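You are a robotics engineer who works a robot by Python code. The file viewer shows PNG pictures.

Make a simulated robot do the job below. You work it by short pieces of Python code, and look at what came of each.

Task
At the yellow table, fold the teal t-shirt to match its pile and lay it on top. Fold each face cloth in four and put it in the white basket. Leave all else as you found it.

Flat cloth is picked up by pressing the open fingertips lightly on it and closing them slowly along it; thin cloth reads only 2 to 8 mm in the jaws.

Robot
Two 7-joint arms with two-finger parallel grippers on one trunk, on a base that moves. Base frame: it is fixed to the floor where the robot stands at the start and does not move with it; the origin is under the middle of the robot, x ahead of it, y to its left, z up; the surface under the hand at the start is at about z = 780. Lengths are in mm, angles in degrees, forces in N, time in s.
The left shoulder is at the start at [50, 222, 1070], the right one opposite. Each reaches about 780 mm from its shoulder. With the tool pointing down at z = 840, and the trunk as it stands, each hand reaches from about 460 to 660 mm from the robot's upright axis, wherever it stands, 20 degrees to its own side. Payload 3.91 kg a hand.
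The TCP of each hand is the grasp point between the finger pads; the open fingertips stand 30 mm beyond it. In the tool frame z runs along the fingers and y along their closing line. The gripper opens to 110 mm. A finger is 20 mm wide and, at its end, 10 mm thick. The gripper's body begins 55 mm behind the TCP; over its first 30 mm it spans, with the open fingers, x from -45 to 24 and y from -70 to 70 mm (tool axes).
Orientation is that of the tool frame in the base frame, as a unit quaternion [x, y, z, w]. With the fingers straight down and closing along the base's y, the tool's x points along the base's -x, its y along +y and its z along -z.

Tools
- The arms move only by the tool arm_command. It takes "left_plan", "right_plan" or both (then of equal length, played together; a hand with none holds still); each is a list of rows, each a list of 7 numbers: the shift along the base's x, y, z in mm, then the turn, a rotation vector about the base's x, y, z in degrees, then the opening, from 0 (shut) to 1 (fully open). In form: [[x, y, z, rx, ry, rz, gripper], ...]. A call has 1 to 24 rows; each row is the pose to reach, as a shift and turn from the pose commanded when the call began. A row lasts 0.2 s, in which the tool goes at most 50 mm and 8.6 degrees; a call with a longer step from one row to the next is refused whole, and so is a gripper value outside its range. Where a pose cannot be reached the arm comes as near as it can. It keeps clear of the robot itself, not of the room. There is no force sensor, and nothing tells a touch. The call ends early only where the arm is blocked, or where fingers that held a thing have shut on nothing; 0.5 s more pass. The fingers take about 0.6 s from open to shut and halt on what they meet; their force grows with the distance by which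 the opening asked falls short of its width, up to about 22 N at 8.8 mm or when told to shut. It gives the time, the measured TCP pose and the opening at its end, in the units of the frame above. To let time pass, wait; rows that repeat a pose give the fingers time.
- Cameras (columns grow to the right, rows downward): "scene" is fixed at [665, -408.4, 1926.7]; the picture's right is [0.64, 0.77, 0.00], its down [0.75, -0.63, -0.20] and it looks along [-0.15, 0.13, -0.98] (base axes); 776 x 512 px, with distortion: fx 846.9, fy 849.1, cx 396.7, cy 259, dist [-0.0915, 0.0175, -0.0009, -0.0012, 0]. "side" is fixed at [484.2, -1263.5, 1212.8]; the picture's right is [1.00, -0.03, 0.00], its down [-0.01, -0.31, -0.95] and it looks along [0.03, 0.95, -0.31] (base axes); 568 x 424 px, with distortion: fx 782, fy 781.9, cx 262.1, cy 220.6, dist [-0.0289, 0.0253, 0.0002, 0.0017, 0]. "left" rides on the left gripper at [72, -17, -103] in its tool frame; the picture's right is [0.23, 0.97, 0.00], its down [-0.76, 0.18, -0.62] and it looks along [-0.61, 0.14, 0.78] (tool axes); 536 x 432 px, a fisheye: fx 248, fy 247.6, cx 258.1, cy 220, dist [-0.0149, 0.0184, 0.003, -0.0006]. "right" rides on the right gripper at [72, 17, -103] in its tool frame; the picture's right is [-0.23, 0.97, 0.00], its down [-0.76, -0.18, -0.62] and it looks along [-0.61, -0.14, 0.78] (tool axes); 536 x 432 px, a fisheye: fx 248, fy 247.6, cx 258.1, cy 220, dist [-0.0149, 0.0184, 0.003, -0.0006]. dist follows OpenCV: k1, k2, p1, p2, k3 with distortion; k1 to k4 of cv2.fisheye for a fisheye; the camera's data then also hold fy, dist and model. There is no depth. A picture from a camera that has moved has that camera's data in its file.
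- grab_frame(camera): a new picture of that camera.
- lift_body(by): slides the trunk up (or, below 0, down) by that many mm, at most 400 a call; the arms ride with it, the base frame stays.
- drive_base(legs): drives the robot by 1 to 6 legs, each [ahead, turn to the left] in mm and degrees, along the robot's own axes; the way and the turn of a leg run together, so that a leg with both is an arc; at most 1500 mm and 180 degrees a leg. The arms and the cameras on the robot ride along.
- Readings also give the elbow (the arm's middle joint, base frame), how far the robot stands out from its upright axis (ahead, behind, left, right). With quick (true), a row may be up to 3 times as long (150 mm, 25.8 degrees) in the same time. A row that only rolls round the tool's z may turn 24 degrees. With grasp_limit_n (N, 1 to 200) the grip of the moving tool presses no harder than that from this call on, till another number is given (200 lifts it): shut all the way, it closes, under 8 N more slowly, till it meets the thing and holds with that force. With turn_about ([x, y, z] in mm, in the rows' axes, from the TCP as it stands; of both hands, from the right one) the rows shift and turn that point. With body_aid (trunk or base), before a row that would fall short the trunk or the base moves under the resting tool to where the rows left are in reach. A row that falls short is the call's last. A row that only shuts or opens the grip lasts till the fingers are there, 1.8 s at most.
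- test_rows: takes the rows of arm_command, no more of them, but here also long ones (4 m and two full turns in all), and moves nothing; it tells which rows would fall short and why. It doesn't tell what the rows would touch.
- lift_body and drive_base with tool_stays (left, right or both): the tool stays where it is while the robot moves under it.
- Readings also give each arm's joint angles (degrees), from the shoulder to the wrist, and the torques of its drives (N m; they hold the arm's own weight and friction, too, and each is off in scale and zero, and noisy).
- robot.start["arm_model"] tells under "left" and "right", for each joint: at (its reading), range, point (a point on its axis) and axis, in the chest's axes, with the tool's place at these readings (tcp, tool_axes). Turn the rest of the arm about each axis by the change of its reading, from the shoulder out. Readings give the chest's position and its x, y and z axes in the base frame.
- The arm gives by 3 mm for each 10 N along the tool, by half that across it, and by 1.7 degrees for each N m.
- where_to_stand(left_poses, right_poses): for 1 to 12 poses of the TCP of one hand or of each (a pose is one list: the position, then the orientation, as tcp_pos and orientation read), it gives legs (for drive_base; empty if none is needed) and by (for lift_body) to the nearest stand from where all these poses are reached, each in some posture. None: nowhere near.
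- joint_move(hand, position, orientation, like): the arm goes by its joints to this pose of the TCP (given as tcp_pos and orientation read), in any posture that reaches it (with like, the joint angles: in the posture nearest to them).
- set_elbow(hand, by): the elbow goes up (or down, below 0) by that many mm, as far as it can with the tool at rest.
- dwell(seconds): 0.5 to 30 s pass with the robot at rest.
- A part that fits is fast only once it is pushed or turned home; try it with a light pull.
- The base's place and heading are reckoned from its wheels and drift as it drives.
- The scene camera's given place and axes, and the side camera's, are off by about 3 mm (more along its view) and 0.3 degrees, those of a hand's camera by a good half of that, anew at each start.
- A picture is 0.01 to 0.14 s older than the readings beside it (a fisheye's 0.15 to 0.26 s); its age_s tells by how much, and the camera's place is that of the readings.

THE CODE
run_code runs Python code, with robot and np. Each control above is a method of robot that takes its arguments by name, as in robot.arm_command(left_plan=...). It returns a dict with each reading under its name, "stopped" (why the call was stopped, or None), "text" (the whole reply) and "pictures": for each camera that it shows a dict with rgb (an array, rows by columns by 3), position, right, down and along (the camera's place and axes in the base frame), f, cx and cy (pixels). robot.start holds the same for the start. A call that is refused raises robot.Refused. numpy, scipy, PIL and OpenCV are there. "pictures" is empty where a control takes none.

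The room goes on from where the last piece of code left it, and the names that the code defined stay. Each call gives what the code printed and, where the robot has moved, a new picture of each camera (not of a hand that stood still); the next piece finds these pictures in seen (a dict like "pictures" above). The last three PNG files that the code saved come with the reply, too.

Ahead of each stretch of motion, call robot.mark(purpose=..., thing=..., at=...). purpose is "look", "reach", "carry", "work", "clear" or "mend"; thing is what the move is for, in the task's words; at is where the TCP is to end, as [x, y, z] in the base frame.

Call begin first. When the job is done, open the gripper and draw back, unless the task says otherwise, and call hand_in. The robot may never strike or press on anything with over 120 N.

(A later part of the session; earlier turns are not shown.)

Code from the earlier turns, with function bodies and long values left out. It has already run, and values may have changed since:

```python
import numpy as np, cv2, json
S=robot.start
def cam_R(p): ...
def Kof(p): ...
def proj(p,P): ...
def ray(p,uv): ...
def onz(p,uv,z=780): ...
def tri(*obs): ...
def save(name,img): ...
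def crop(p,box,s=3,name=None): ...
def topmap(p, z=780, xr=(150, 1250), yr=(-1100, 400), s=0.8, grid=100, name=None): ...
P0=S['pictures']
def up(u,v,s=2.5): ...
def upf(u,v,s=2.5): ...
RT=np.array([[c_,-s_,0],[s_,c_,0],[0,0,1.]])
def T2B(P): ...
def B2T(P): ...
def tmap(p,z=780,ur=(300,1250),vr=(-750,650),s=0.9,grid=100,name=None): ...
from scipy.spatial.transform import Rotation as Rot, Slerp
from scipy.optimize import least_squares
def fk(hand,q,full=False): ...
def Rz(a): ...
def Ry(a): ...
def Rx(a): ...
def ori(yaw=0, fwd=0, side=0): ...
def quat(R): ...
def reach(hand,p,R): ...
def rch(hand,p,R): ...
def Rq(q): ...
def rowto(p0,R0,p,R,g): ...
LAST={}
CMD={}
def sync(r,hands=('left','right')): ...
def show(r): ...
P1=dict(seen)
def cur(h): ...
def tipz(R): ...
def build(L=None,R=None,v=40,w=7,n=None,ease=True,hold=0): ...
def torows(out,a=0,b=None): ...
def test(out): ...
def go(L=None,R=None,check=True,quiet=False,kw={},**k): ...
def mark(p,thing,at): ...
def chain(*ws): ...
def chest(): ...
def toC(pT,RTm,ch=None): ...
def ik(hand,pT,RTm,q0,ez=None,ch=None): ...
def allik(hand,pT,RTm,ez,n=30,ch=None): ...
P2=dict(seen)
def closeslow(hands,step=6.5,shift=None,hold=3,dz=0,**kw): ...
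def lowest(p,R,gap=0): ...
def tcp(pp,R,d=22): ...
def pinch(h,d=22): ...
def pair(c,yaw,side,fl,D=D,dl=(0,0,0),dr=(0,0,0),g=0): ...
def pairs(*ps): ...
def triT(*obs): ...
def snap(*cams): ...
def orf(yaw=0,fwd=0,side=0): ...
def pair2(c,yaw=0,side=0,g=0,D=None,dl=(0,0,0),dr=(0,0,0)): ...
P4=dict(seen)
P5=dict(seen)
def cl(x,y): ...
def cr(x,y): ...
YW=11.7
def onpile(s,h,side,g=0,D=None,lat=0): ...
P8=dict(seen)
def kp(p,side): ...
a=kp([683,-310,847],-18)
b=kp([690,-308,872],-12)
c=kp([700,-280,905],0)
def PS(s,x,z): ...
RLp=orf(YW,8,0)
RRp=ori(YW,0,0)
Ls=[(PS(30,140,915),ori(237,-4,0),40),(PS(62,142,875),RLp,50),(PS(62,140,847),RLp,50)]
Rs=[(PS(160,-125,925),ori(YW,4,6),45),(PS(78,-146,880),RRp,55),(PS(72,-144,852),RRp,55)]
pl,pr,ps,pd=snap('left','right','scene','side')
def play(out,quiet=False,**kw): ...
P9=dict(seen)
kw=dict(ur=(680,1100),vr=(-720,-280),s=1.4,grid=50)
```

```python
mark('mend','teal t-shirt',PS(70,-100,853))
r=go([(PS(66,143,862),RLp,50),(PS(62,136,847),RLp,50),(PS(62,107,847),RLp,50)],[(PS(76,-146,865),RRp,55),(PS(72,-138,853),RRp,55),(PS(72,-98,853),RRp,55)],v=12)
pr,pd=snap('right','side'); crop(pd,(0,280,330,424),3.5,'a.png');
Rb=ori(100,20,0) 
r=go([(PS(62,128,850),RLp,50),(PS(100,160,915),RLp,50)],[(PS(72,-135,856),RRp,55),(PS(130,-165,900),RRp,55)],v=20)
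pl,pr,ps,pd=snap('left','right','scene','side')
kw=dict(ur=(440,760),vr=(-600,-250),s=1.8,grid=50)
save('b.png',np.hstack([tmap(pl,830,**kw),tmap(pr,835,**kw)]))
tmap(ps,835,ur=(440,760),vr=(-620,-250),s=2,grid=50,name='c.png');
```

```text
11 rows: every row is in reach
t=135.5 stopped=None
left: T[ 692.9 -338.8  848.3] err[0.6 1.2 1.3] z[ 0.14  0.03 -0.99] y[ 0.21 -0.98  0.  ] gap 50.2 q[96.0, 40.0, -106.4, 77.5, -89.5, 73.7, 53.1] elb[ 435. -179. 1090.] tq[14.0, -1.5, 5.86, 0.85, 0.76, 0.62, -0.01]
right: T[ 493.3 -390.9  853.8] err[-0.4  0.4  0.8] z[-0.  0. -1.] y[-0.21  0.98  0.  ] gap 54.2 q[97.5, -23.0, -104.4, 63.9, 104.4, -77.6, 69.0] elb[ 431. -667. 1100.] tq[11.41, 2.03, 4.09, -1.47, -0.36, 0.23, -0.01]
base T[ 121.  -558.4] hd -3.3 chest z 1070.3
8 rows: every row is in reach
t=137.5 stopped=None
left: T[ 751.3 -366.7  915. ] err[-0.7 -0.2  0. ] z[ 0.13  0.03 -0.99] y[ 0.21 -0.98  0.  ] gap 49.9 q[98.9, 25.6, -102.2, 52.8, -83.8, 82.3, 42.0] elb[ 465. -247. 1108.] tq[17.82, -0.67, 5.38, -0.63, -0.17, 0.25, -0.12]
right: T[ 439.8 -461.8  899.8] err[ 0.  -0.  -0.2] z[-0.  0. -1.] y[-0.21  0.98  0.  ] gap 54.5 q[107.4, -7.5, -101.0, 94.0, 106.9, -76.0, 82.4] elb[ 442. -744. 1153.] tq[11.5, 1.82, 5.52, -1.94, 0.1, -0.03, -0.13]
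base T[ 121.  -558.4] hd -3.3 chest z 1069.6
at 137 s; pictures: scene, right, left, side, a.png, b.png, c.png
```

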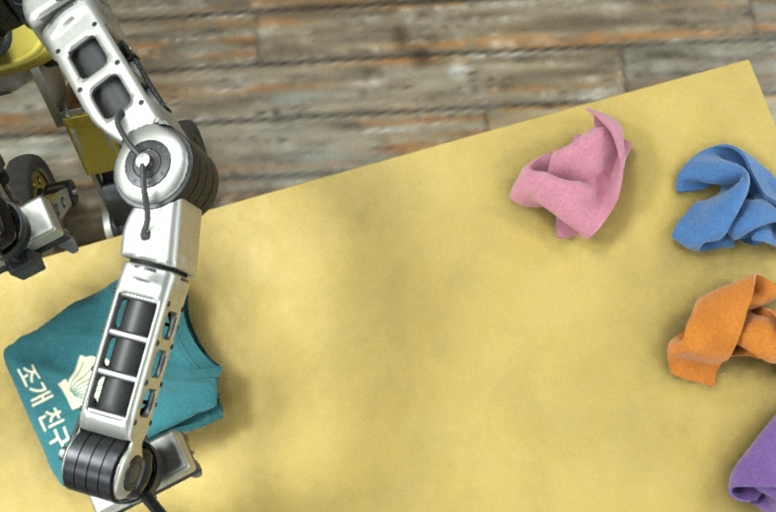

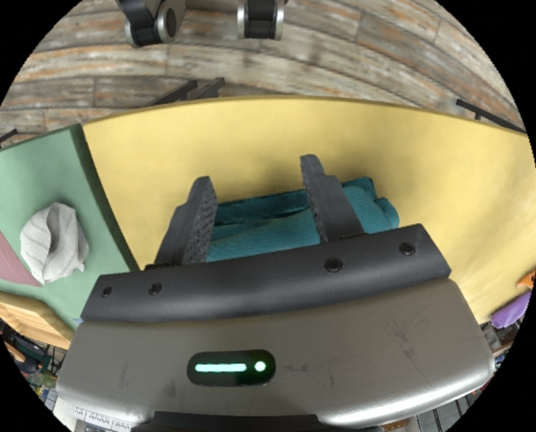

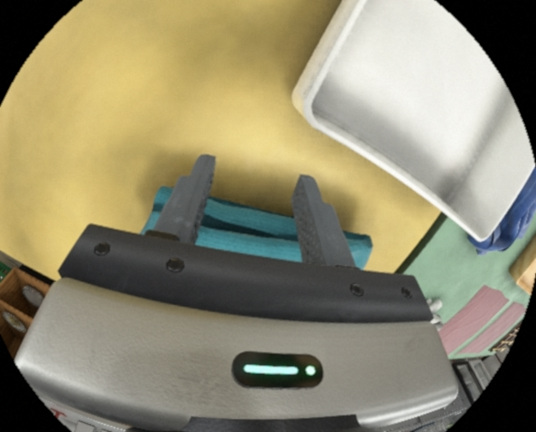

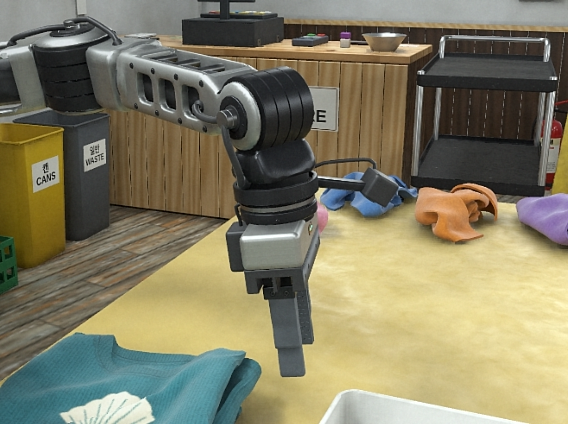

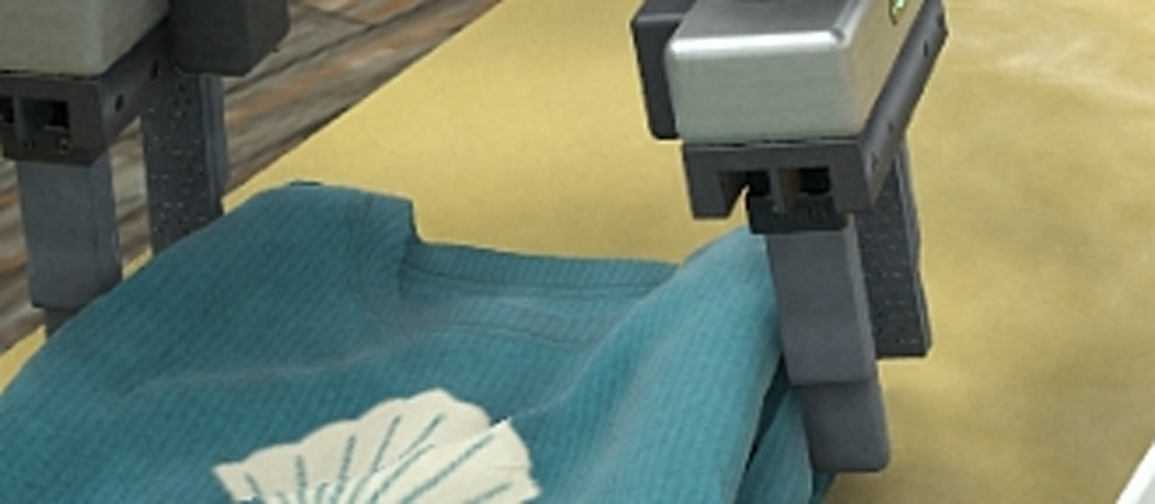

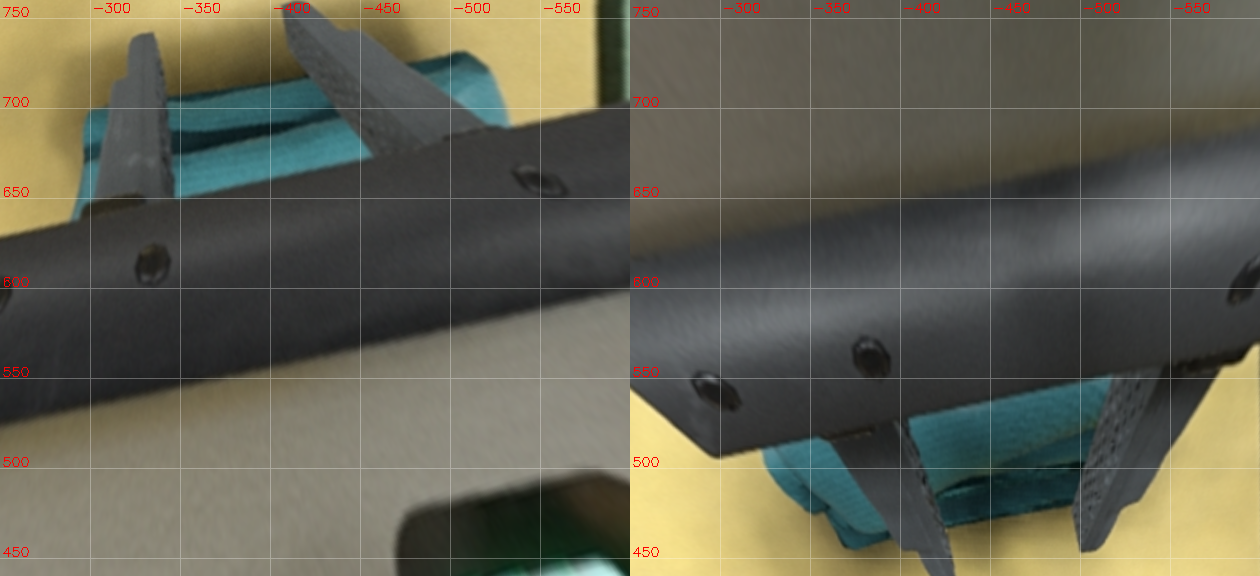

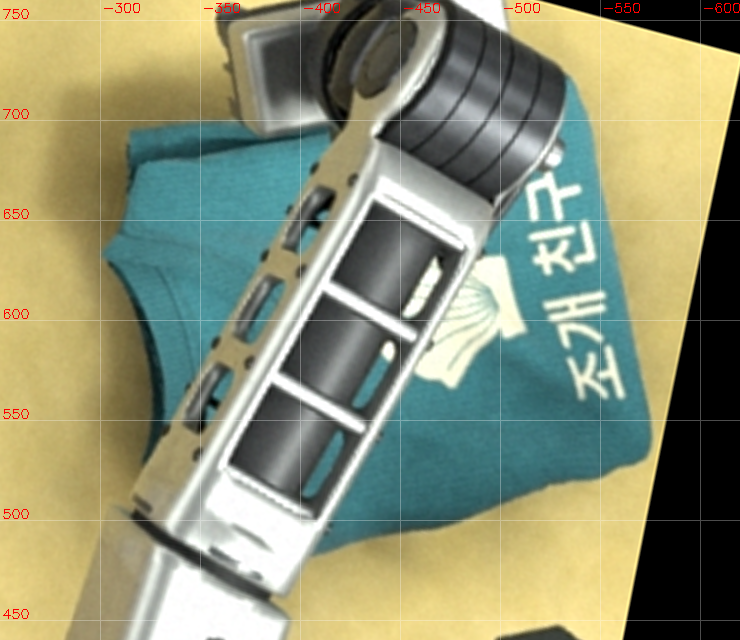

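```python
Rb=orf(0,25,0)
mark('mend','white basket',[775,-358,874])
r=go(L=[([770,-385,935],orf(5,18,0),10),([810,-398,922],Rb,0),([826,-398,876],Rb,0)],v=22)
pl,=snap('left'); tmap(pl,870,ur=(740,920),vr=(-520,-320),s=3,grid=20,name='b.png')
r=go(L=[([775,-358,876],Rb,0)],v=10)
r=go(L=[([783,-366,880],Rb,0),([770,-366,935],Rb,0),([690,-230,975],orf(-10,15,0),0)],v=30)
pl,ps,pd=snap('left','scene','side')
save('a.png',np.hstack([tmap(ps,835,ur=(440,820),vr=(-620,-250),s=1.7,grid=50),tmap(P5['scene'],818,ur=(440,820),vr=(-620,-250),s=1.7,grid=50)]))
crop(pd,(0,280,400,424),3,'c.png');
```

```text
8 rows: every row is in reach
t=139.6 stopped=None
left: T[ 825.2 -398.1  876.1] err[-0.8 -0.1  0.1] z[ 0.43  0.   -0.9 ] y[ 0. -1. -0.] gap 0.0 q[92.4, 17.3, -103.7, 41.3, -91.4, 61.0, 30.7] elb[ 478. -289. 1078.] tq[18.11, -1.23, 4.35, -1.21, -0.15, -0.06, -0.2]
right: T[ 439.8 -461.5  899.7] err[ 0.   0.3 -0.3] z[-0. -0. -1.] y[-0.21  0.98 -0.  ] gap 54.5 q[107.3, -7.6, -101.1, 93.8, 106.9, -76.0, 82.4] elb[ 442. -743. 1154.] tq[11.02, 2.7, 5.42, -1.61, 0.05, 0.08, -0.1]
base T[ 121.  -558.4] hd -3.3 chest z 1070.1
8 rows: every row is in reach
t=141.4 stopped=None
left: T[ 773.5 -358.4  876.5] err[-1.5 -0.4  0.5] z[ 0.43  0.   -0.9 ] y[ 0. -1. -0.] gap 0.0 q[96.5, 33.8, -106.6, 68.0, -96.9, 60.4, 42.2] elb[ 450. -208. 1094.] tq[15.38, -0.67, 5.5, -0.99, -0.18, 0.34, -0.2]
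right: T[ 439.7 -461.5  899.7] err[-0.1  0.2 -0.3] z[-0. -0. -1.] y[-0.21  0.98 -0.  ] gap 54.5 q[107.3, -7.6, -101.1, 93.8, 106.9, -76.0, 82.4] elb[ 442. -743. 1154.] tq[11.07, 1.86, 5.57, -1.61, 0.07, 0.03, -0.06]
base T[ 121.  -558.4] hd -3.3 chest z 1070.1
10 rows: every row is in reach
t=143.8 stopped=None
left: T[ 688.5 -229.3  975.1] err[-1.5  0.7  0.1] z[ 0.26 -0.05 -0.97] y[-0.17 -0.99  0.  ] gap 0.0 q[109.1, 56.2, -102.3, 78.8, -84.4, 81.0, 15.8] elb[ 372. -116. 1127.] tq[13.12, -3.74, 6.82, -1.16, -0.02, 0.15, -0.1]
right: T[ 439.8 -461.6  899.6] err[ 0.   0.2 -0.4] z[-0. -0. -1.] y[-0.21  0.98 -0.  ] gap 54.5 q[107.2, -7.6, -101.2, 93.9, 106.8, -75.9, 82.4] elb[ 443. -743. 1154.] tq[11.25, 1.95, 5.48, -1.8, 0.05, 0.04, -0.07]
base T[ 121.  -558.4] hd -3.3 chest z 1071.1
at 144 s; pictures: scene, left, side, b.png, a.png, c.png
```

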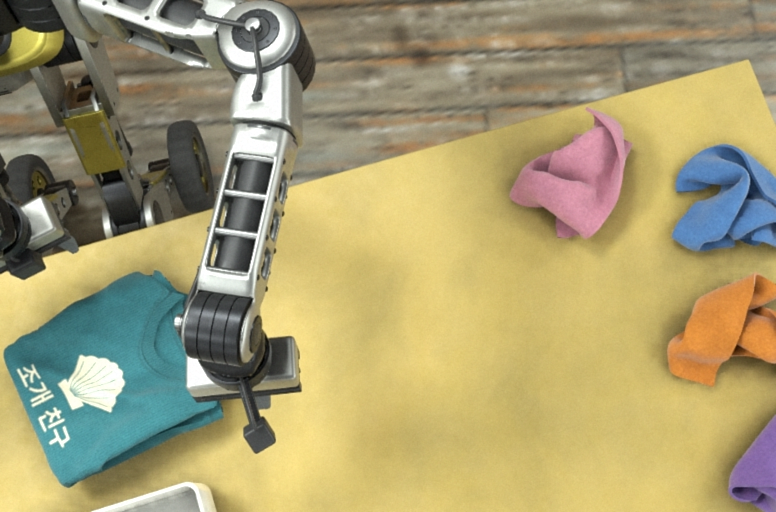

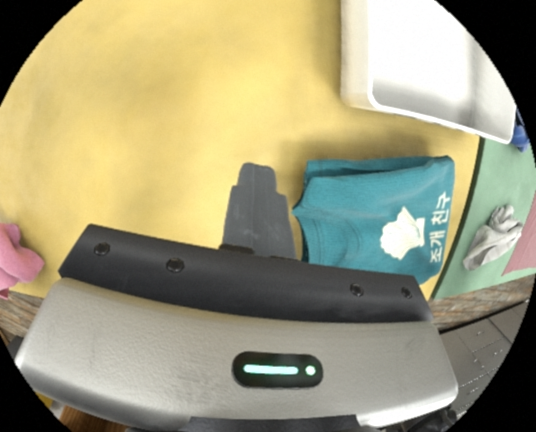

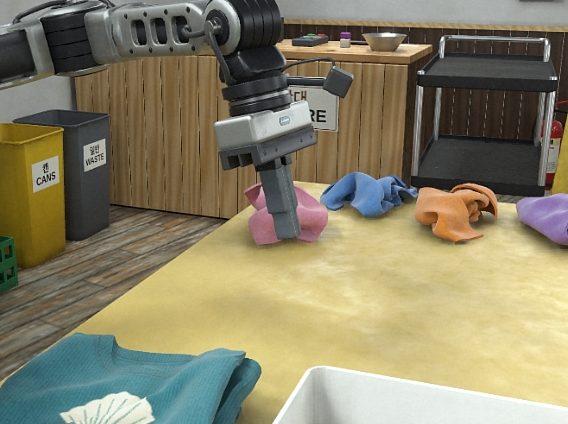

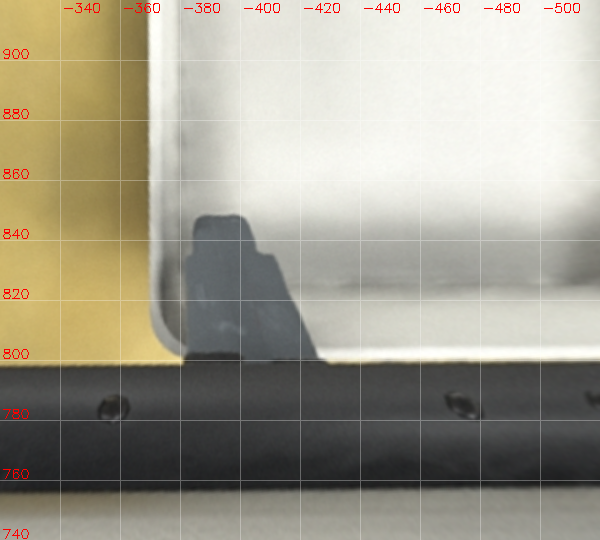

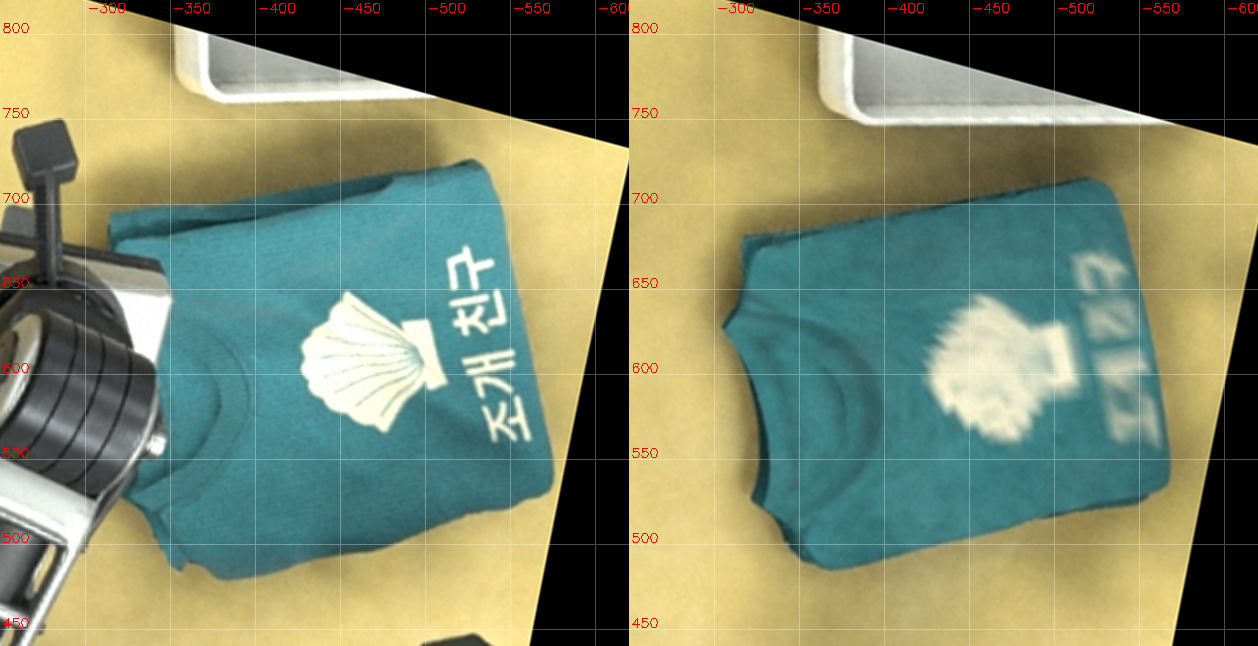

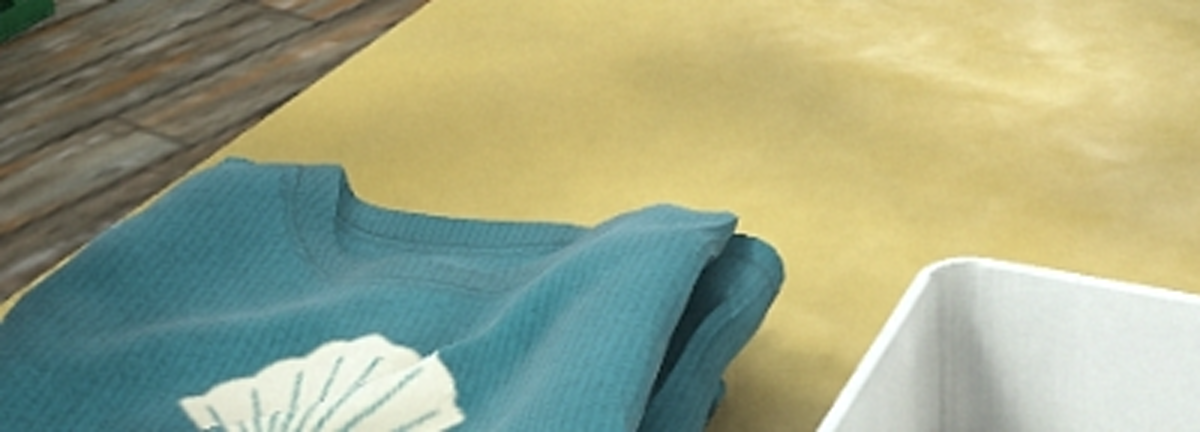

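```python
PA=dict(seen)
def m2px(p,u,v,z): return tuple(proj(p,T2B([u,v,z]))[0])
print('shell far',triT((PA['scene'],m2px(PA['scene'],648,-454,835)),(PA['side'],(145.7,397.7))))
print('shell near',triT((PA['scene'],m2px(PA['scene'],566,-476,835)),(PA['side'],(60,413))))
print('far shoulder',triT((PA['scene'],m2px(PA['scene'],679,-320,835)),(PA['side'],(246,352))))
# cloths
def stack_avg(cam,n=4): 
    ps=[robot.grab_frame(camera=cam)['pictures'][cam] for i in range(n)]; p=dict(ps[0]); p['rgb']=np.mean([q['rgb'] for q in ps],0).round().astype('u1'); return p
sc1=stack_avg('scene')
crop(sc1,(495,90,655,250),6,'a.png'); 
save('b.png',np.hstack([crop(P0['side'],(235,165,345,255),6),crop(P0['left'],(205,170,345,260),6)[::-1,::-1]]))
save('c.png',np.hstack([crop(P2['right'],(376,75,536,245),4)[::-1,::-1],crop(P1['left'],(390,35,536,205),4)[::-1,::-1]]))
```

```text
shell far (array([ 644.6, -449.2,  860.2]), [[-3.5, -4.2], [7.9, 1.5]])
shell near (array([ 566.1, -474.4,  842.3]), [[-0.8, -0.8], [1.6, 0.4]])
far shoulder (array([ 677.9, -318.2,  848.2]), [[-1.1, -1.5], [2.4, 0.3]])
at 144 s; pictures: a.png, b.png, c.png
```

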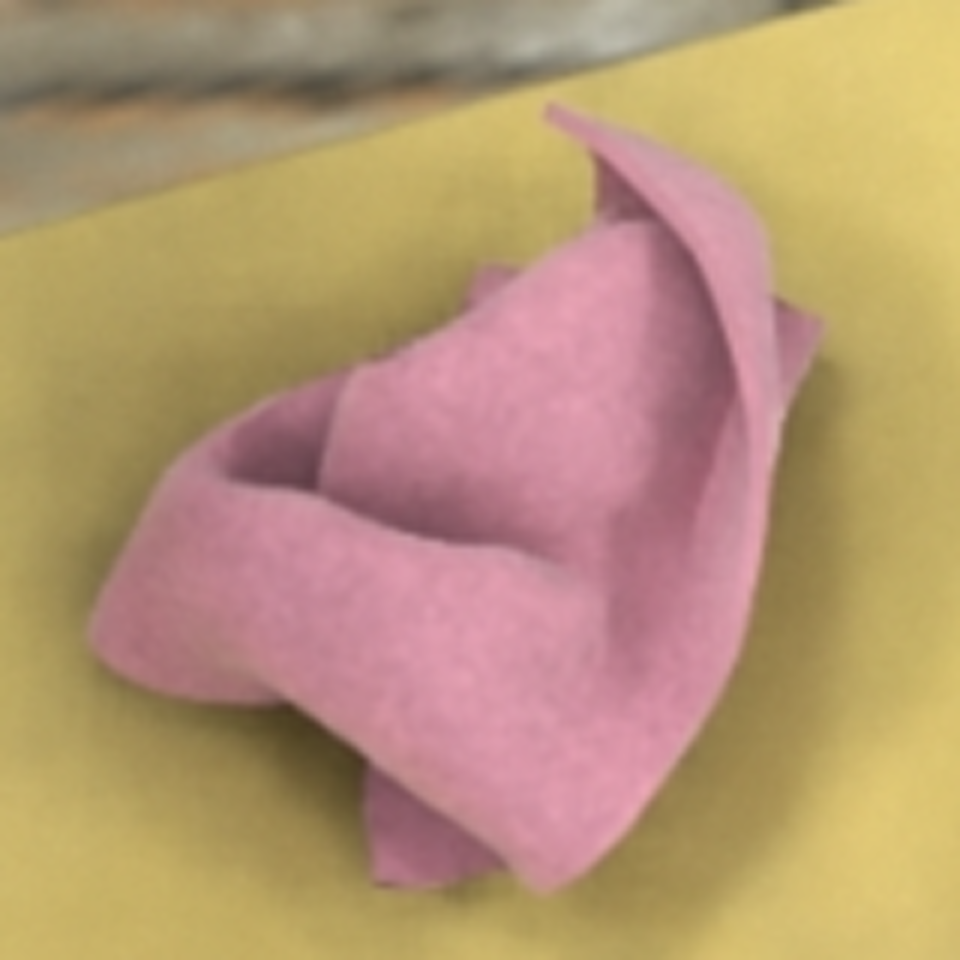

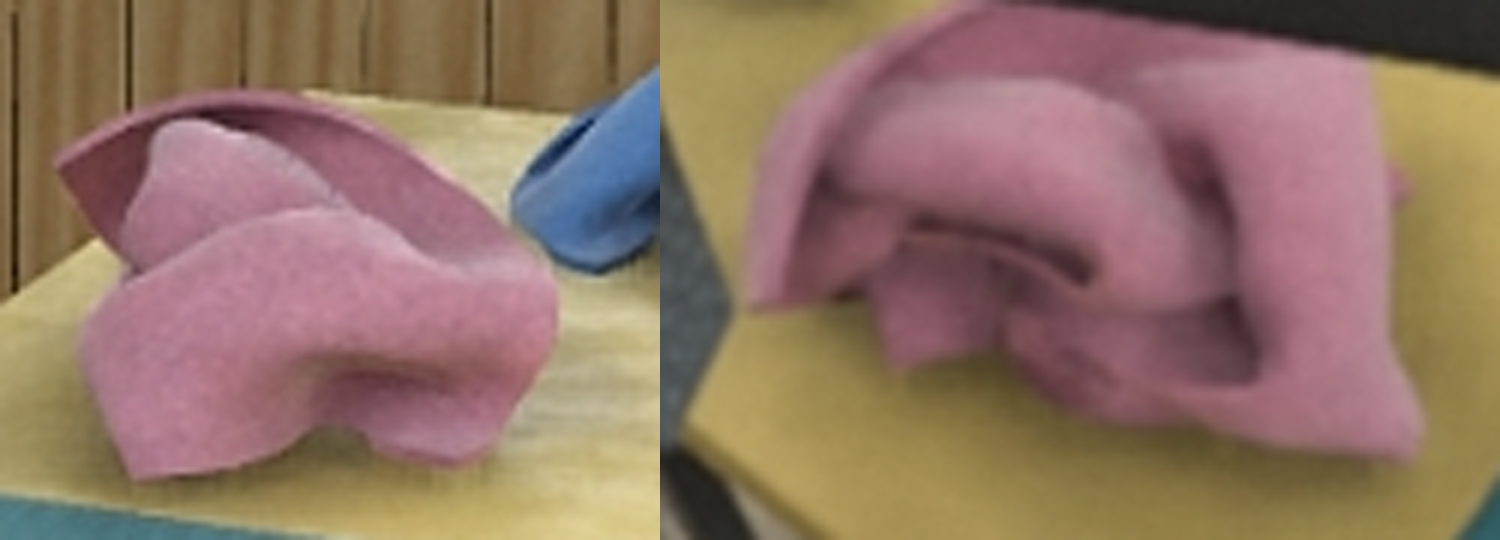

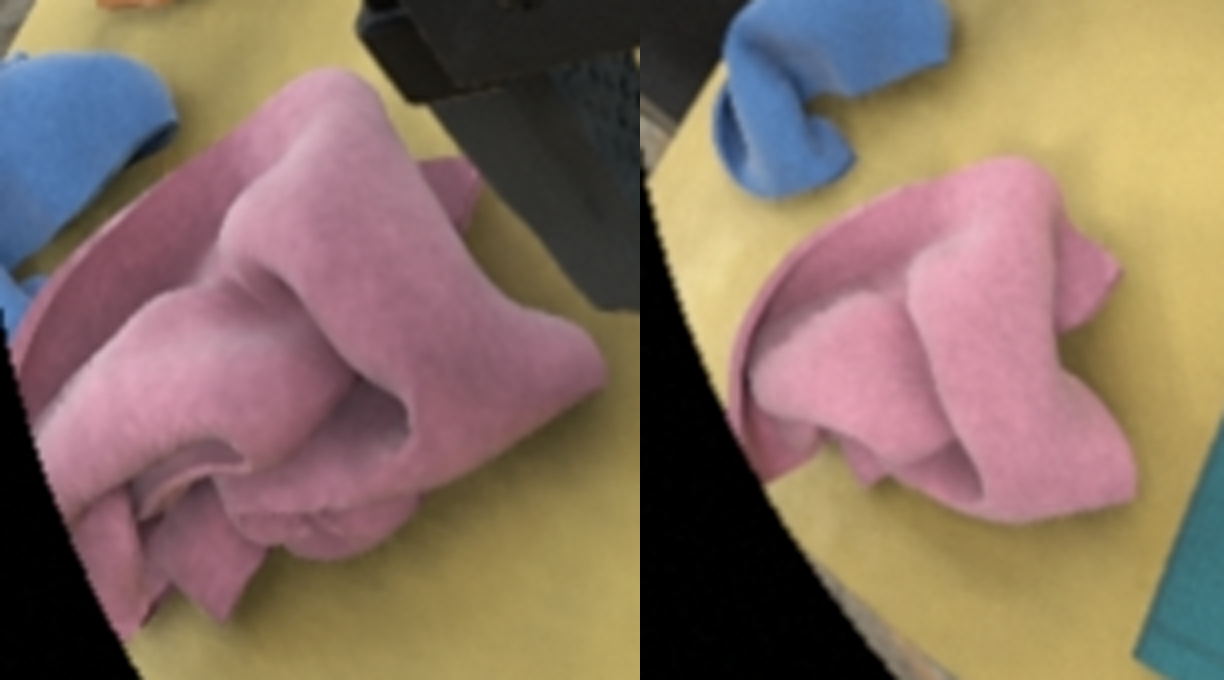

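```python
print('pink corner',triT((P0['scene'],(586.5,107.3)),(P0['side'],(244,191.5))))
mark('reach','pink face cloth',[788,290,975])
r=robot.drive_base(legs=[[0,93.3],[425,0],[152,-90]])
sync(r); show(r); print(r['stopped'])
```

```text
pink corner (array([426.5, 265.4, 834.1]), [[-1.0, -1.4], [1.3, 0.2]])
t=154.3 stopped=None
left: T[789.6 306.6 974.6] err[0. 0. 0.] z[ 0.26 -0.04 -0.97] y[-0.14 -0.99  0.  ] gap 0.0 q[109.0, 56.0, -102.2, 78.6, -84.5, 81.2, 16.0] elb[ 471.  412. 1127.] tq[13.6, -2.77, 7.03, -0.41, -0.07, -0.01, -0.15]
right: T[546.3  68.5 899.7] err[0. 0. 0.] z[-0.  0. -1.] y[-0.23  0.97  0.  ] gap 54.5 q[107.1, -7.5, -101.1, 94.0, 106.7, -75.9, 82.5] elb[ 557. -213. 1154.] tq[11.13, 1.95, 5.51, -1.71, 0.03, 0.05, -0.04]
base T[234.6 -39.9] hd -2.1 chest z 1071.1
None
at 154 s; pictures: scene, right, left, side
```

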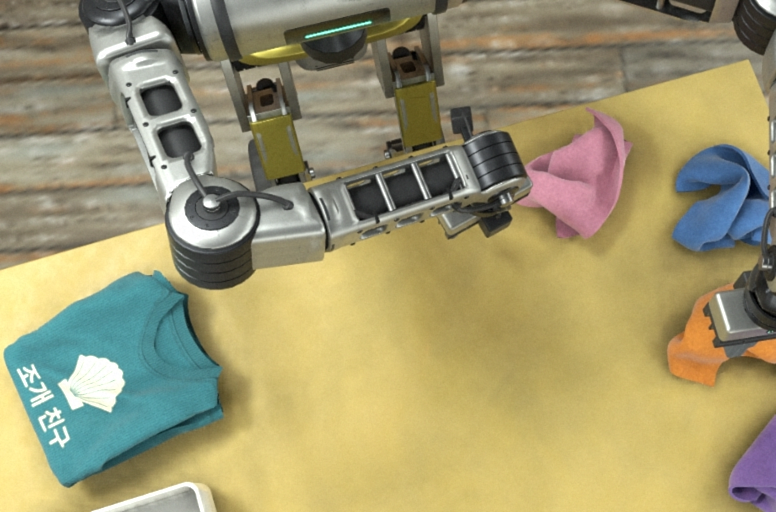

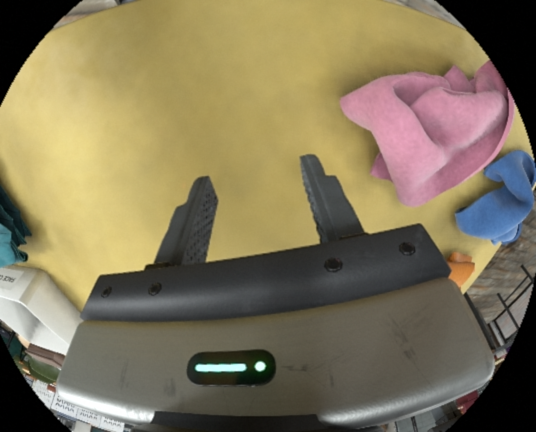

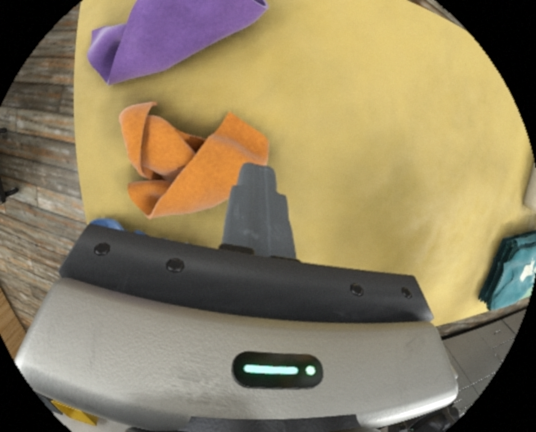

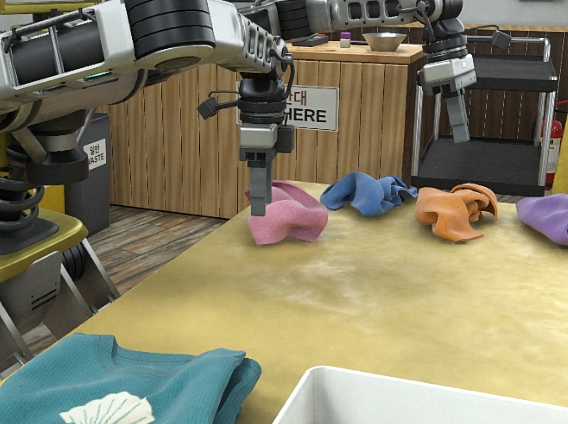

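```python
PB=dict(seen); RB=dict(LAST)
def zoom(p,c,h=20,s=8,marks=()):
    x0,y0=int(round(c[0]))-h,int(round(c[1]))-h
    M=np.array([[s,0,-x0*s+s/2-.5],[0,s,-y0*s+s/2-.5]],float)
    im=cv2.warpAffine(p['rgb'],M,(2*h*s,2*h*s),flags=cv2.INTER_CUBIC)
    st=10 if h<=30 else 20
    for x in range((x0//st+1)*st,x0+2*h,st):
        X=int((x-x0)*s+s/2); cv2.line(im,(X,0),(X,8),(255,0,0),1); cv2.putText(im,str(x),(X-12,20),0,0.4,(255,0,0),1)
        for y in range((y0//st+1)*st,y0+2*h,st): cv2.circle(im,(X,int((y-y0)*s+s/2)),1,(255,255,255),-1)
    for y in range((y0//st+1)*st,y0+2*h,st):
        Y=int((y-y0)*s+s/2); cv2.line(im,(0,Y),(8,Y),(255,0,0),1); cv2.putText(im,str(y),(10,Y+4),0,0.4,(255,0,0),1)
    for m in marks: cv2.circle(im,(int((m[0]-x0)*s+s/2),int((m[1]-y0)*s+s/2)),3,(0,255,0),1)
    return im
def sheet(ims,n=4,name='a.png'):
    H=max(i.shape[0] for i in ims); W=max(i.shape[1] for i in ims)
    ims=[np.pad(i,((0,H-i.shape[0]+2),(0,W-i.shape[1]+2),(0,0))) for i in ims]
    while len(ims)%n: ims.append(np.zeros_like(ims[0]))
    save(name,np.vstack([np.hstack(ims[i:i+n]) for i in range(0,len(ims),n)]))
def tipcorners(r,h):
    p=np.array(r[h+'_tcp_pos']); R=Rq(r[h+'_orientation']); g=r[h+'_finger_gap']/2
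    return np.array([p+R@np.array([x,y,30]) for x in(-10,10) for y in(-g-10,-g,g,g+10)])
tl,tr=tipcorners(RB,'left'),tipcorners(RB,'right')
sc,sd,rr,ll=PB['scene'],PB['side'],PB['right'],PB['left']
print(proj(sd,tl).round(1),proj(sd,tr).round(1),proj(sc,tl).round(1))
sheet([zoom(sd,(462,140),marks=proj(sd,tl)),zoom(sd,(260,208),marks=proj(sd,tr)),zoom(sc,(738,350),marks=proj(sc,tl)),zoom(sc,(749,62)),
 zoom(sc,(713,385)),zoom(ll,(229,111)),zoom(sd,(484,235)),zoom(sc,(510,195)),zoom(rr,(340,98)),zoom(sd,(257,245)),zoom(sc,(557,237)),zoom(rr,(371,174)),
 zoom(sc,(755,275)),zoom(ll,(150,215)),zoom(sc,(672,238)),zoom(rr,(456,214))])
```

```text
[[462.7 141.9]
 [460.9 143.1]
 [460.9 143.1]
 [459.1 144.2]
 [474.8 140.1]
 [473.1 141.2]
 [473.1 141.2]
 [471.3 142.3]] [[270.7 218.4]
 [271.7 216.3]
 [276.7 205.5]
 [277.6 203.6]
 [257.  217.8]
 [258.1 215.7]
 [263.6 204.9]
 [264.6 203. ]] [[744.1 339.5]
 [736.  340.8]
 [736.  340.8]
 [728.  342. ]
 [749.2 355.3]
 [741.2 356.6]
 [741.2 356.6]
 [733.  357.8]]
at 154 s; pictures: a.png
```

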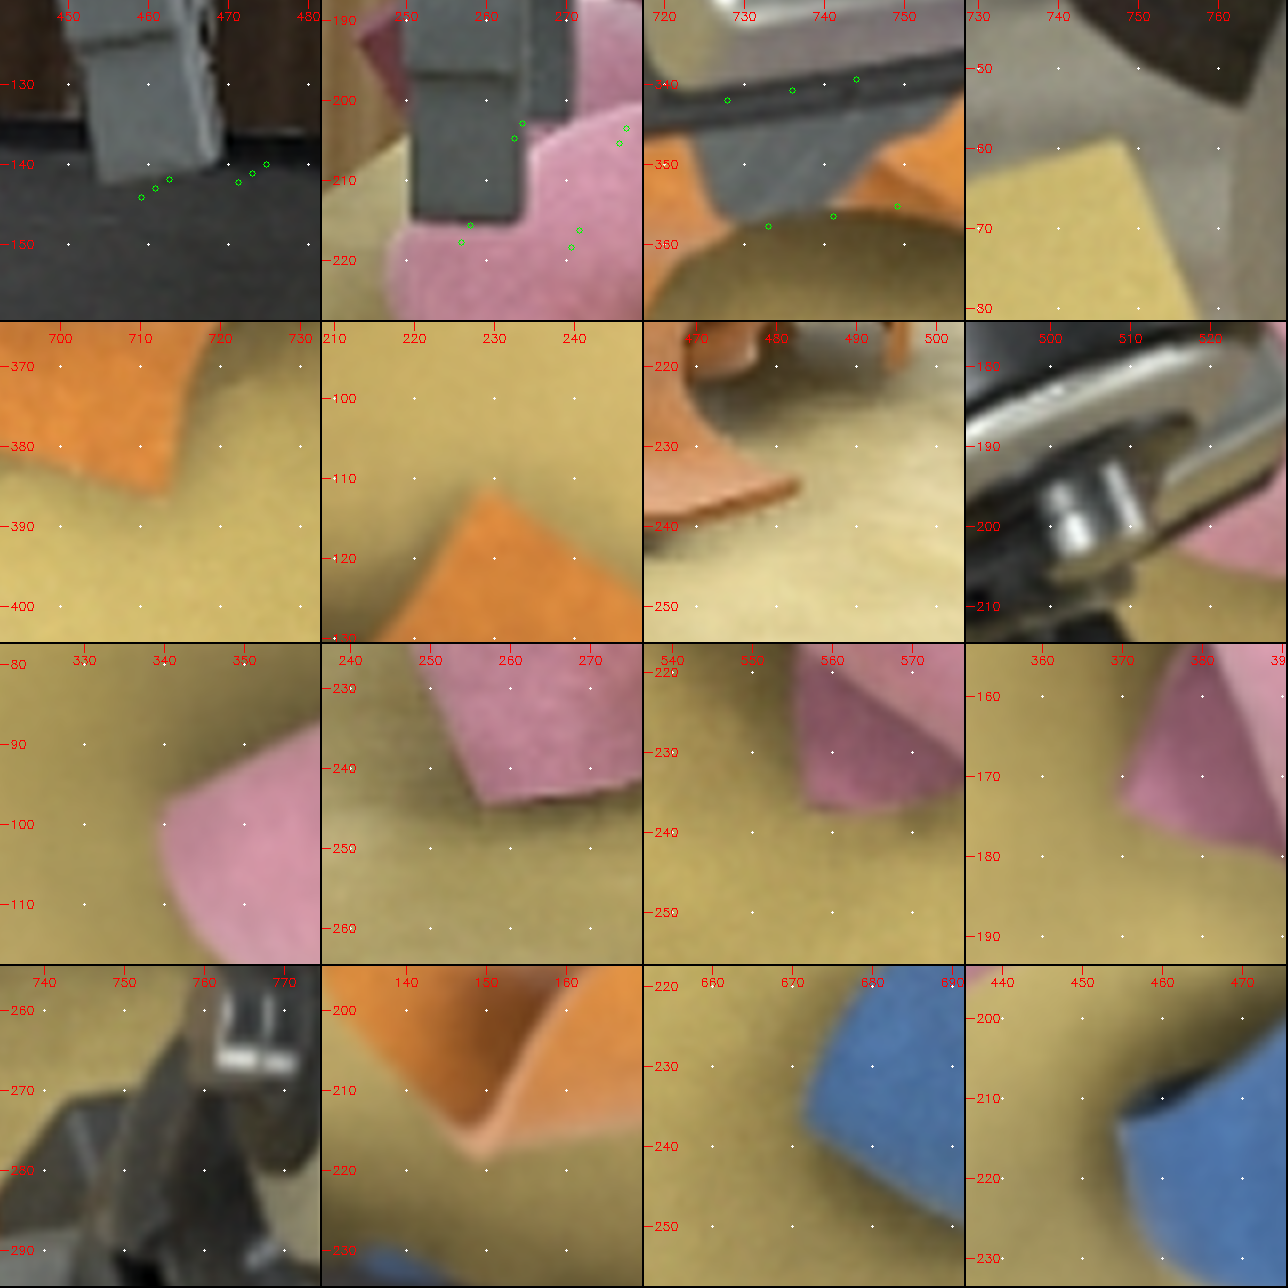

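```python
def adj(p,x,local=False):
    q=dict(p); C=cam_R(p)
    Rm=Rot.from_rotvec((C.T@x[3:6] if local else x[3:6]),degrees=True).as_matrix()
    q['position']=p['position']+(C.T@x[:3] if local else x[:3])
    for k in('right','down','along'): q[k]=Rm@p[k]
    return q
def drift(p,d):
    # world camera -> arm (odometry) frame
    q=dict(p); Rm=Rz(d[2]); c0=T2B([650,0,0]); q['position']=Rm@(p['position']-c0)+c0+[d[0],d[1],0]
    for k in('right','down','along'): q[k]=Rm@p[k]
    return q
def dpt(X,d): c0=T2B([650,0,0]); return Rz(d[2])@(X-c0)+c0+[d[0],d[1],0]
t0l,t0r=tipcorners(S,'left'),tipcorners(S,'right')
FE=[ # world features: z or None, list of (epoch, cam, picture, px)
 (782.6,[(0,'scene',P0,(234.5,237)),(0,'side',P0,up(245,849)),(0,'right',P0,upf(780,745)),(1,'right',P1,(381,28))]),
 (782.6,[(0,'scene',P0,(484,166)),(0,'side',P0,up(553,613)),(0,'right',P0,upf(160,585)),(0,'left',P0,upf(775,708)),(1,'left',P1,(412,42)),(1,'right',P2,(361,99))]),
 (783,[(0,'scene',P0,(573,347)),(0,'side',P0,up(997,647))]),
 (780,[(0,'scene',P0,(748.3,59)),(0,'left',P0,upf(315,447))]),
 (None,[(0,'scene',P0,(712.8,386.3)),(0,'side',P0,(483,234.8)),(2,'left',PB,(228.8,110.8))]),
 (None,[(0,'scene',P0,(510,196)),(0,'side',P0,(256.5,244.5)),(2,'right',PB,(339.5,98))]),
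 (None,[(0,'scene',P0,(556.8,237.3)),(2,'right',PB,(369.3,173.5))]),
 (None,[(0,'scene',P0,(671.3,237)),(2,'right',PB,(454.3,212.7))]),
 (None,[(0,'scene',P0,(755.3,273.5)),(2,'left',PB,(149.5,218.5))]),
 (None,[(0,'scene',P0,(586.5,107.3)),(0,'side',P0,(244,191.5))]),
 (None,[(0,'scene',P0,(188,475)),(0,'side',P0,up(755,915))]),
]
KN=[(2,'side',tr[4],(250.7,215.9)),(2,'side',tr[0],(264.5,216.2)),(2,'side',tl[3],(454,142.8)),(2,'side',tl[4],(469.5,139.3)),(2,'scene',tl[7],(727.5,357.5)),(2,'scene',tl[4],(742.5,354.5)),
    (0,'side',t0r[4],up(204,679)),(0,'side',t0r[0],up(250,681)),(0,'side',t0l[4],up(429,344)),(0,'side',t0l[0],up(464,345))]
CI={'scene':0,'side':1,'left':2,'right':3}
def unpack(x): return x[:24].reshape(4,6),np.vstack([np.zeros(3),x[24:30].reshape(2,3)]),x[30:].reshape(-1,3)
def res(x):
    C,Dr,X=unpack(x); e=[]
    for (z,obs),Xw in zip(FE,X):
        for ep,c,P,uv in obs:
            p=adj(P[c],C[CI[c]],c in('left','right'))
            e+=list(proj(p,Xw if c in('scene','side') else dpt(Xw,Dr[ep]))[0]-uv)
        if z: e.append((Xw[2]-z)/1.0)
    for ep,c,Xo,uv in KN: e+=list(proj(drift(adj(P0[c],C[CI[c]]),Dr[ep]),Xo)[0]-uv)
    sg=np.array([[3,3,4,.3,.3,.3]]*2+[[1.5,1.5,1.5,.17,.17,.17]]*2)
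    return np.r_[e,(C/sg).ravel()*0.7,Dr[1:].ravel()*0.01]
X0=np.array([tri(*[(P[c],uv) for ep,c,P,uv in obs])[0] for z,obs in FE])
s=least_squares(res,np.r_[np.zeros(30),X0.ravel()]); CAL,DR,XW=unpack(s.x)
print(CAL.round(2),DR.round(2),np.sqrt(np.mean(s.fun**2)),np.abs(s.fun).max())
def fix(c,p): return drift(adj(p,CAL[CI[c]]),DR[2]) if c in('scene','side') else adj(p,CAL[CI[c]],True)
def snap(*cams): return [fix(c,robot.grab_frame(camera=c)['pictures'][c]) for c in cams]
print(B2T(np.array([dpt(x,DR[2]) for x in XW])).round(1))
```

```text
[[-0.01 -1.28  1.03  0.24 -0.04 -0.04]
 [ 0.33 -0.12 -1.14 -0.13 -0.19 -0.19]
 [ 2.18 -0.01 -0.35 -0.01  0.23 -0.02]
 [ 1.44  1.96 -0.18 -0.09  0.11  0.04]] [[ 0.    0.    0.  ]
 [ 3.07  6.81  0.6 ]
 [ 3.71  2.48 -0.06]] 0.3960878686633281 1.2354986090351758
[[ 457.3 -241.   782.8]
 [ 456.7  121.3  782.4]
 [ 735.4  162.1  783.5]
 [ 406.8  554.7  779.9]
 [ 842.4  331.6  782. ]
 [ 508.5  144.1  782.5]
 [ 584.3  189.1  784.2]
 [ 630.1  342.6  789.3]
 [ 715.   421.3  828.2]
 [ 429.   276.8  828.3]
 [ 755.2 -360.3  868.7]]
at 154 s; pictures: none, as the robot has not moved
```

```python
def F(P,c): return fix(c,P[c])
sc0,sd0=fix('scene',P0['scene']),fix('side',P0['side'])
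def epi(pa,uv,pb,zs=np.arange(780,900,10)):
    return [proj(pb,onz(pa,[uv],z))[0] for z in zs]
sheet([zoom(sc0,(600,125),30,8),zoom(sd0,(262,195),30,8,marks=epi(sc0,(600,112),sd0)+epi(sc0,(612,122),sd0)+epi(sc0,(594.5,124),sd0))],2)
print(B2T(tri((sc0,(586.5,107.3)),(sd0,(244,191.5)))[0]))
for uv in((600,112),(612,122),(594.5,124)): print(uv,[B2T(onz(sc0,[uv],z))[0].round() for z in(800,820,840)])
for f in (0,-10,-20):
  for s_ in (0,-15,15):
    Rg=orf(42,f,s_); print(f,s_,end=' '); test(build(L=[([600,300,960],orf(20,0,0),30),([445,290,900],Rg,30),(tcp([441,288,822],Rg),Rg,30)]))
```

```text
[429.24732095 276.81442784 828.4       ]
(600, 112) [array([432., 303., 800.]), array([438., 296., 820.]), array([444., 288., 840.])]
(612, 122) [array([450., 314., 800.]), array([456., 307., 820.]), array([462., 300., 840.])]
(594.5, 124) [array([446., 289., 800.]), array([452., 282., 820.]), array([458., 275., 840.])]
0 0 12 rows: left hand would fall short: row 9, 10, 11, 12 (row 9: joint 4 at its end (1 is at the shoulder); short by 21.0 mm and 2.0 degrees; the last pose is in reach with the trunk moved by 100.0 mm; with body_aid the robot looks for a place from which the rows are in reach)
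0 -15 12 rows: left hand would fall short: row 9, 10, 11, 12 (row 9: joint 4 at its end (1 is at the shoulder); short by 24.0 mm and 4.0 degrees; the last pose is in reach with the trunk moved by 100.0 mm; with body_aid the robot looks for a place from which the rows are in reach)
0 15 12 rows: left hand would fall short: row 9, 10, 11, 12 (row 9: joint 4 at its end (1 is at the shoulder); short by 11.0 mm and 2.0 degrees; the last pose is in reach with the trunk moved by 50.0 mm; with body_aid the robot looks for a place from which the rows are in reach)
-10 0 12 rows: every row is in reach
-10 -15 13 rows: every row is in reach
-10 15 13 rows: every row is in reach
-20 0 13 rows: every row is in reach
-20 -15 14 rows: every row is in reach
-20 15 14 rows: every row is in reach
at 154 s; pictures: scene, side, a.png
```

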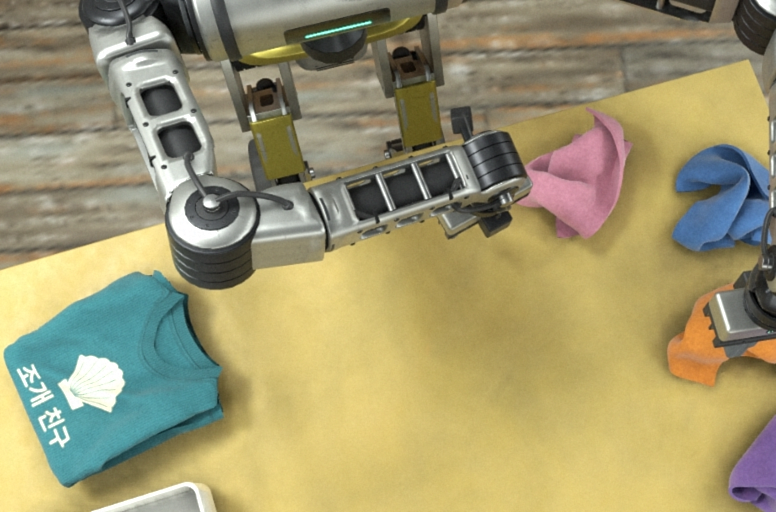

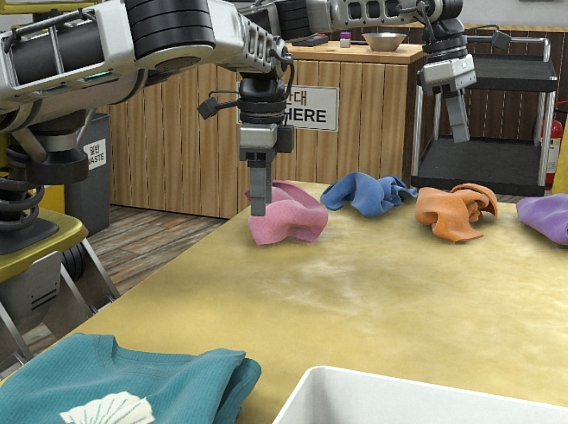

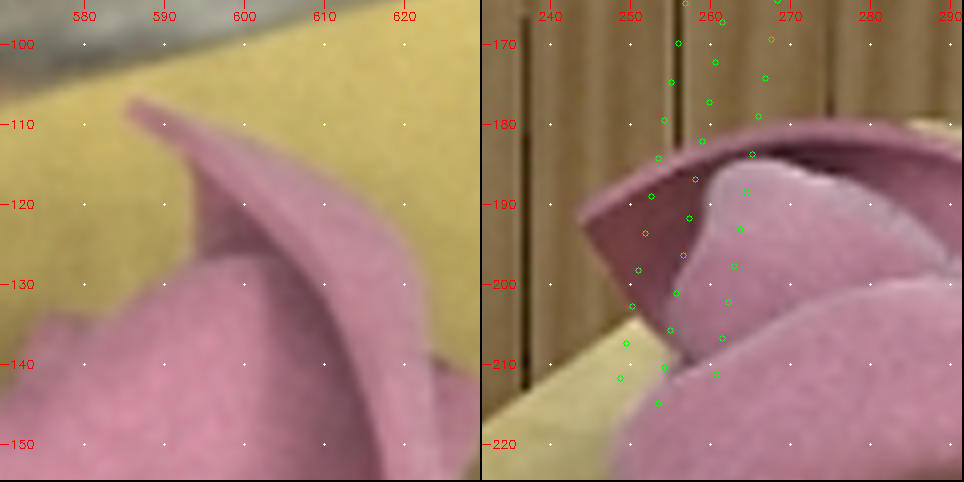

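```python
Rg=orf(35,-10,0); G=np.array([438,287.5,822.])
mark('reach','pink face cloth',tcp(G,Rg))
r=go(L=[([620,305,965],orf(15,3,0),26),([470,295,925],Rg,26),(tcp(G+[6,4,50],Rg),Rg,26)],
     R=[([570,-30,930],ori(40,15,0),55),([600,-150,970],ori(70,40,0),55),([610,-200,985],ori(85,50,0),55)],v=35)
pl,=snap('left')
def P2px(p,X): return proj(p,T2B(X))
sheet([zoom(pl,(260,190),90,5,marks=P2px(pl,[[429,277,828],[445,288,842],[446,289,800]]))],1)
```

```text
15 rows: every row is in reach
t=157.8 stopped=None
left: T[447.2 293.7 893.8] err[0.  0.  0.1] z[-0.14 -0.1  -0.98] y[ 0.57 -0.82  0.  ] gap 26.1 q[113.8, 107.0, -107.8, 142.5, -80.3, 101.2, 75.2] elb[ 239.  474. 1038.] tq[2.18, -4.13, 5.02, 0.5, 0.11, 0.39, -0.08]
right: T[ 610.  -200.6  985. ] err[ 0.  -0.6  0. ] z[ 0.07  0.76 -0.64] y[-1.    0.09 -0.  ] gap 54.5 q[94.4, 70.1, -87.9, 118.2, 128.9, -57.0, -48.1] elb[ 384. -539. 1082.] tq[9.39, -0.79, 5.75, -0.3, 0.36, 0.57, -0.03]
base T[234.7 -39.9] hd -2.2 chest z 1071.7
at 158 s; pictures: scene, right, left, side, a.png
```

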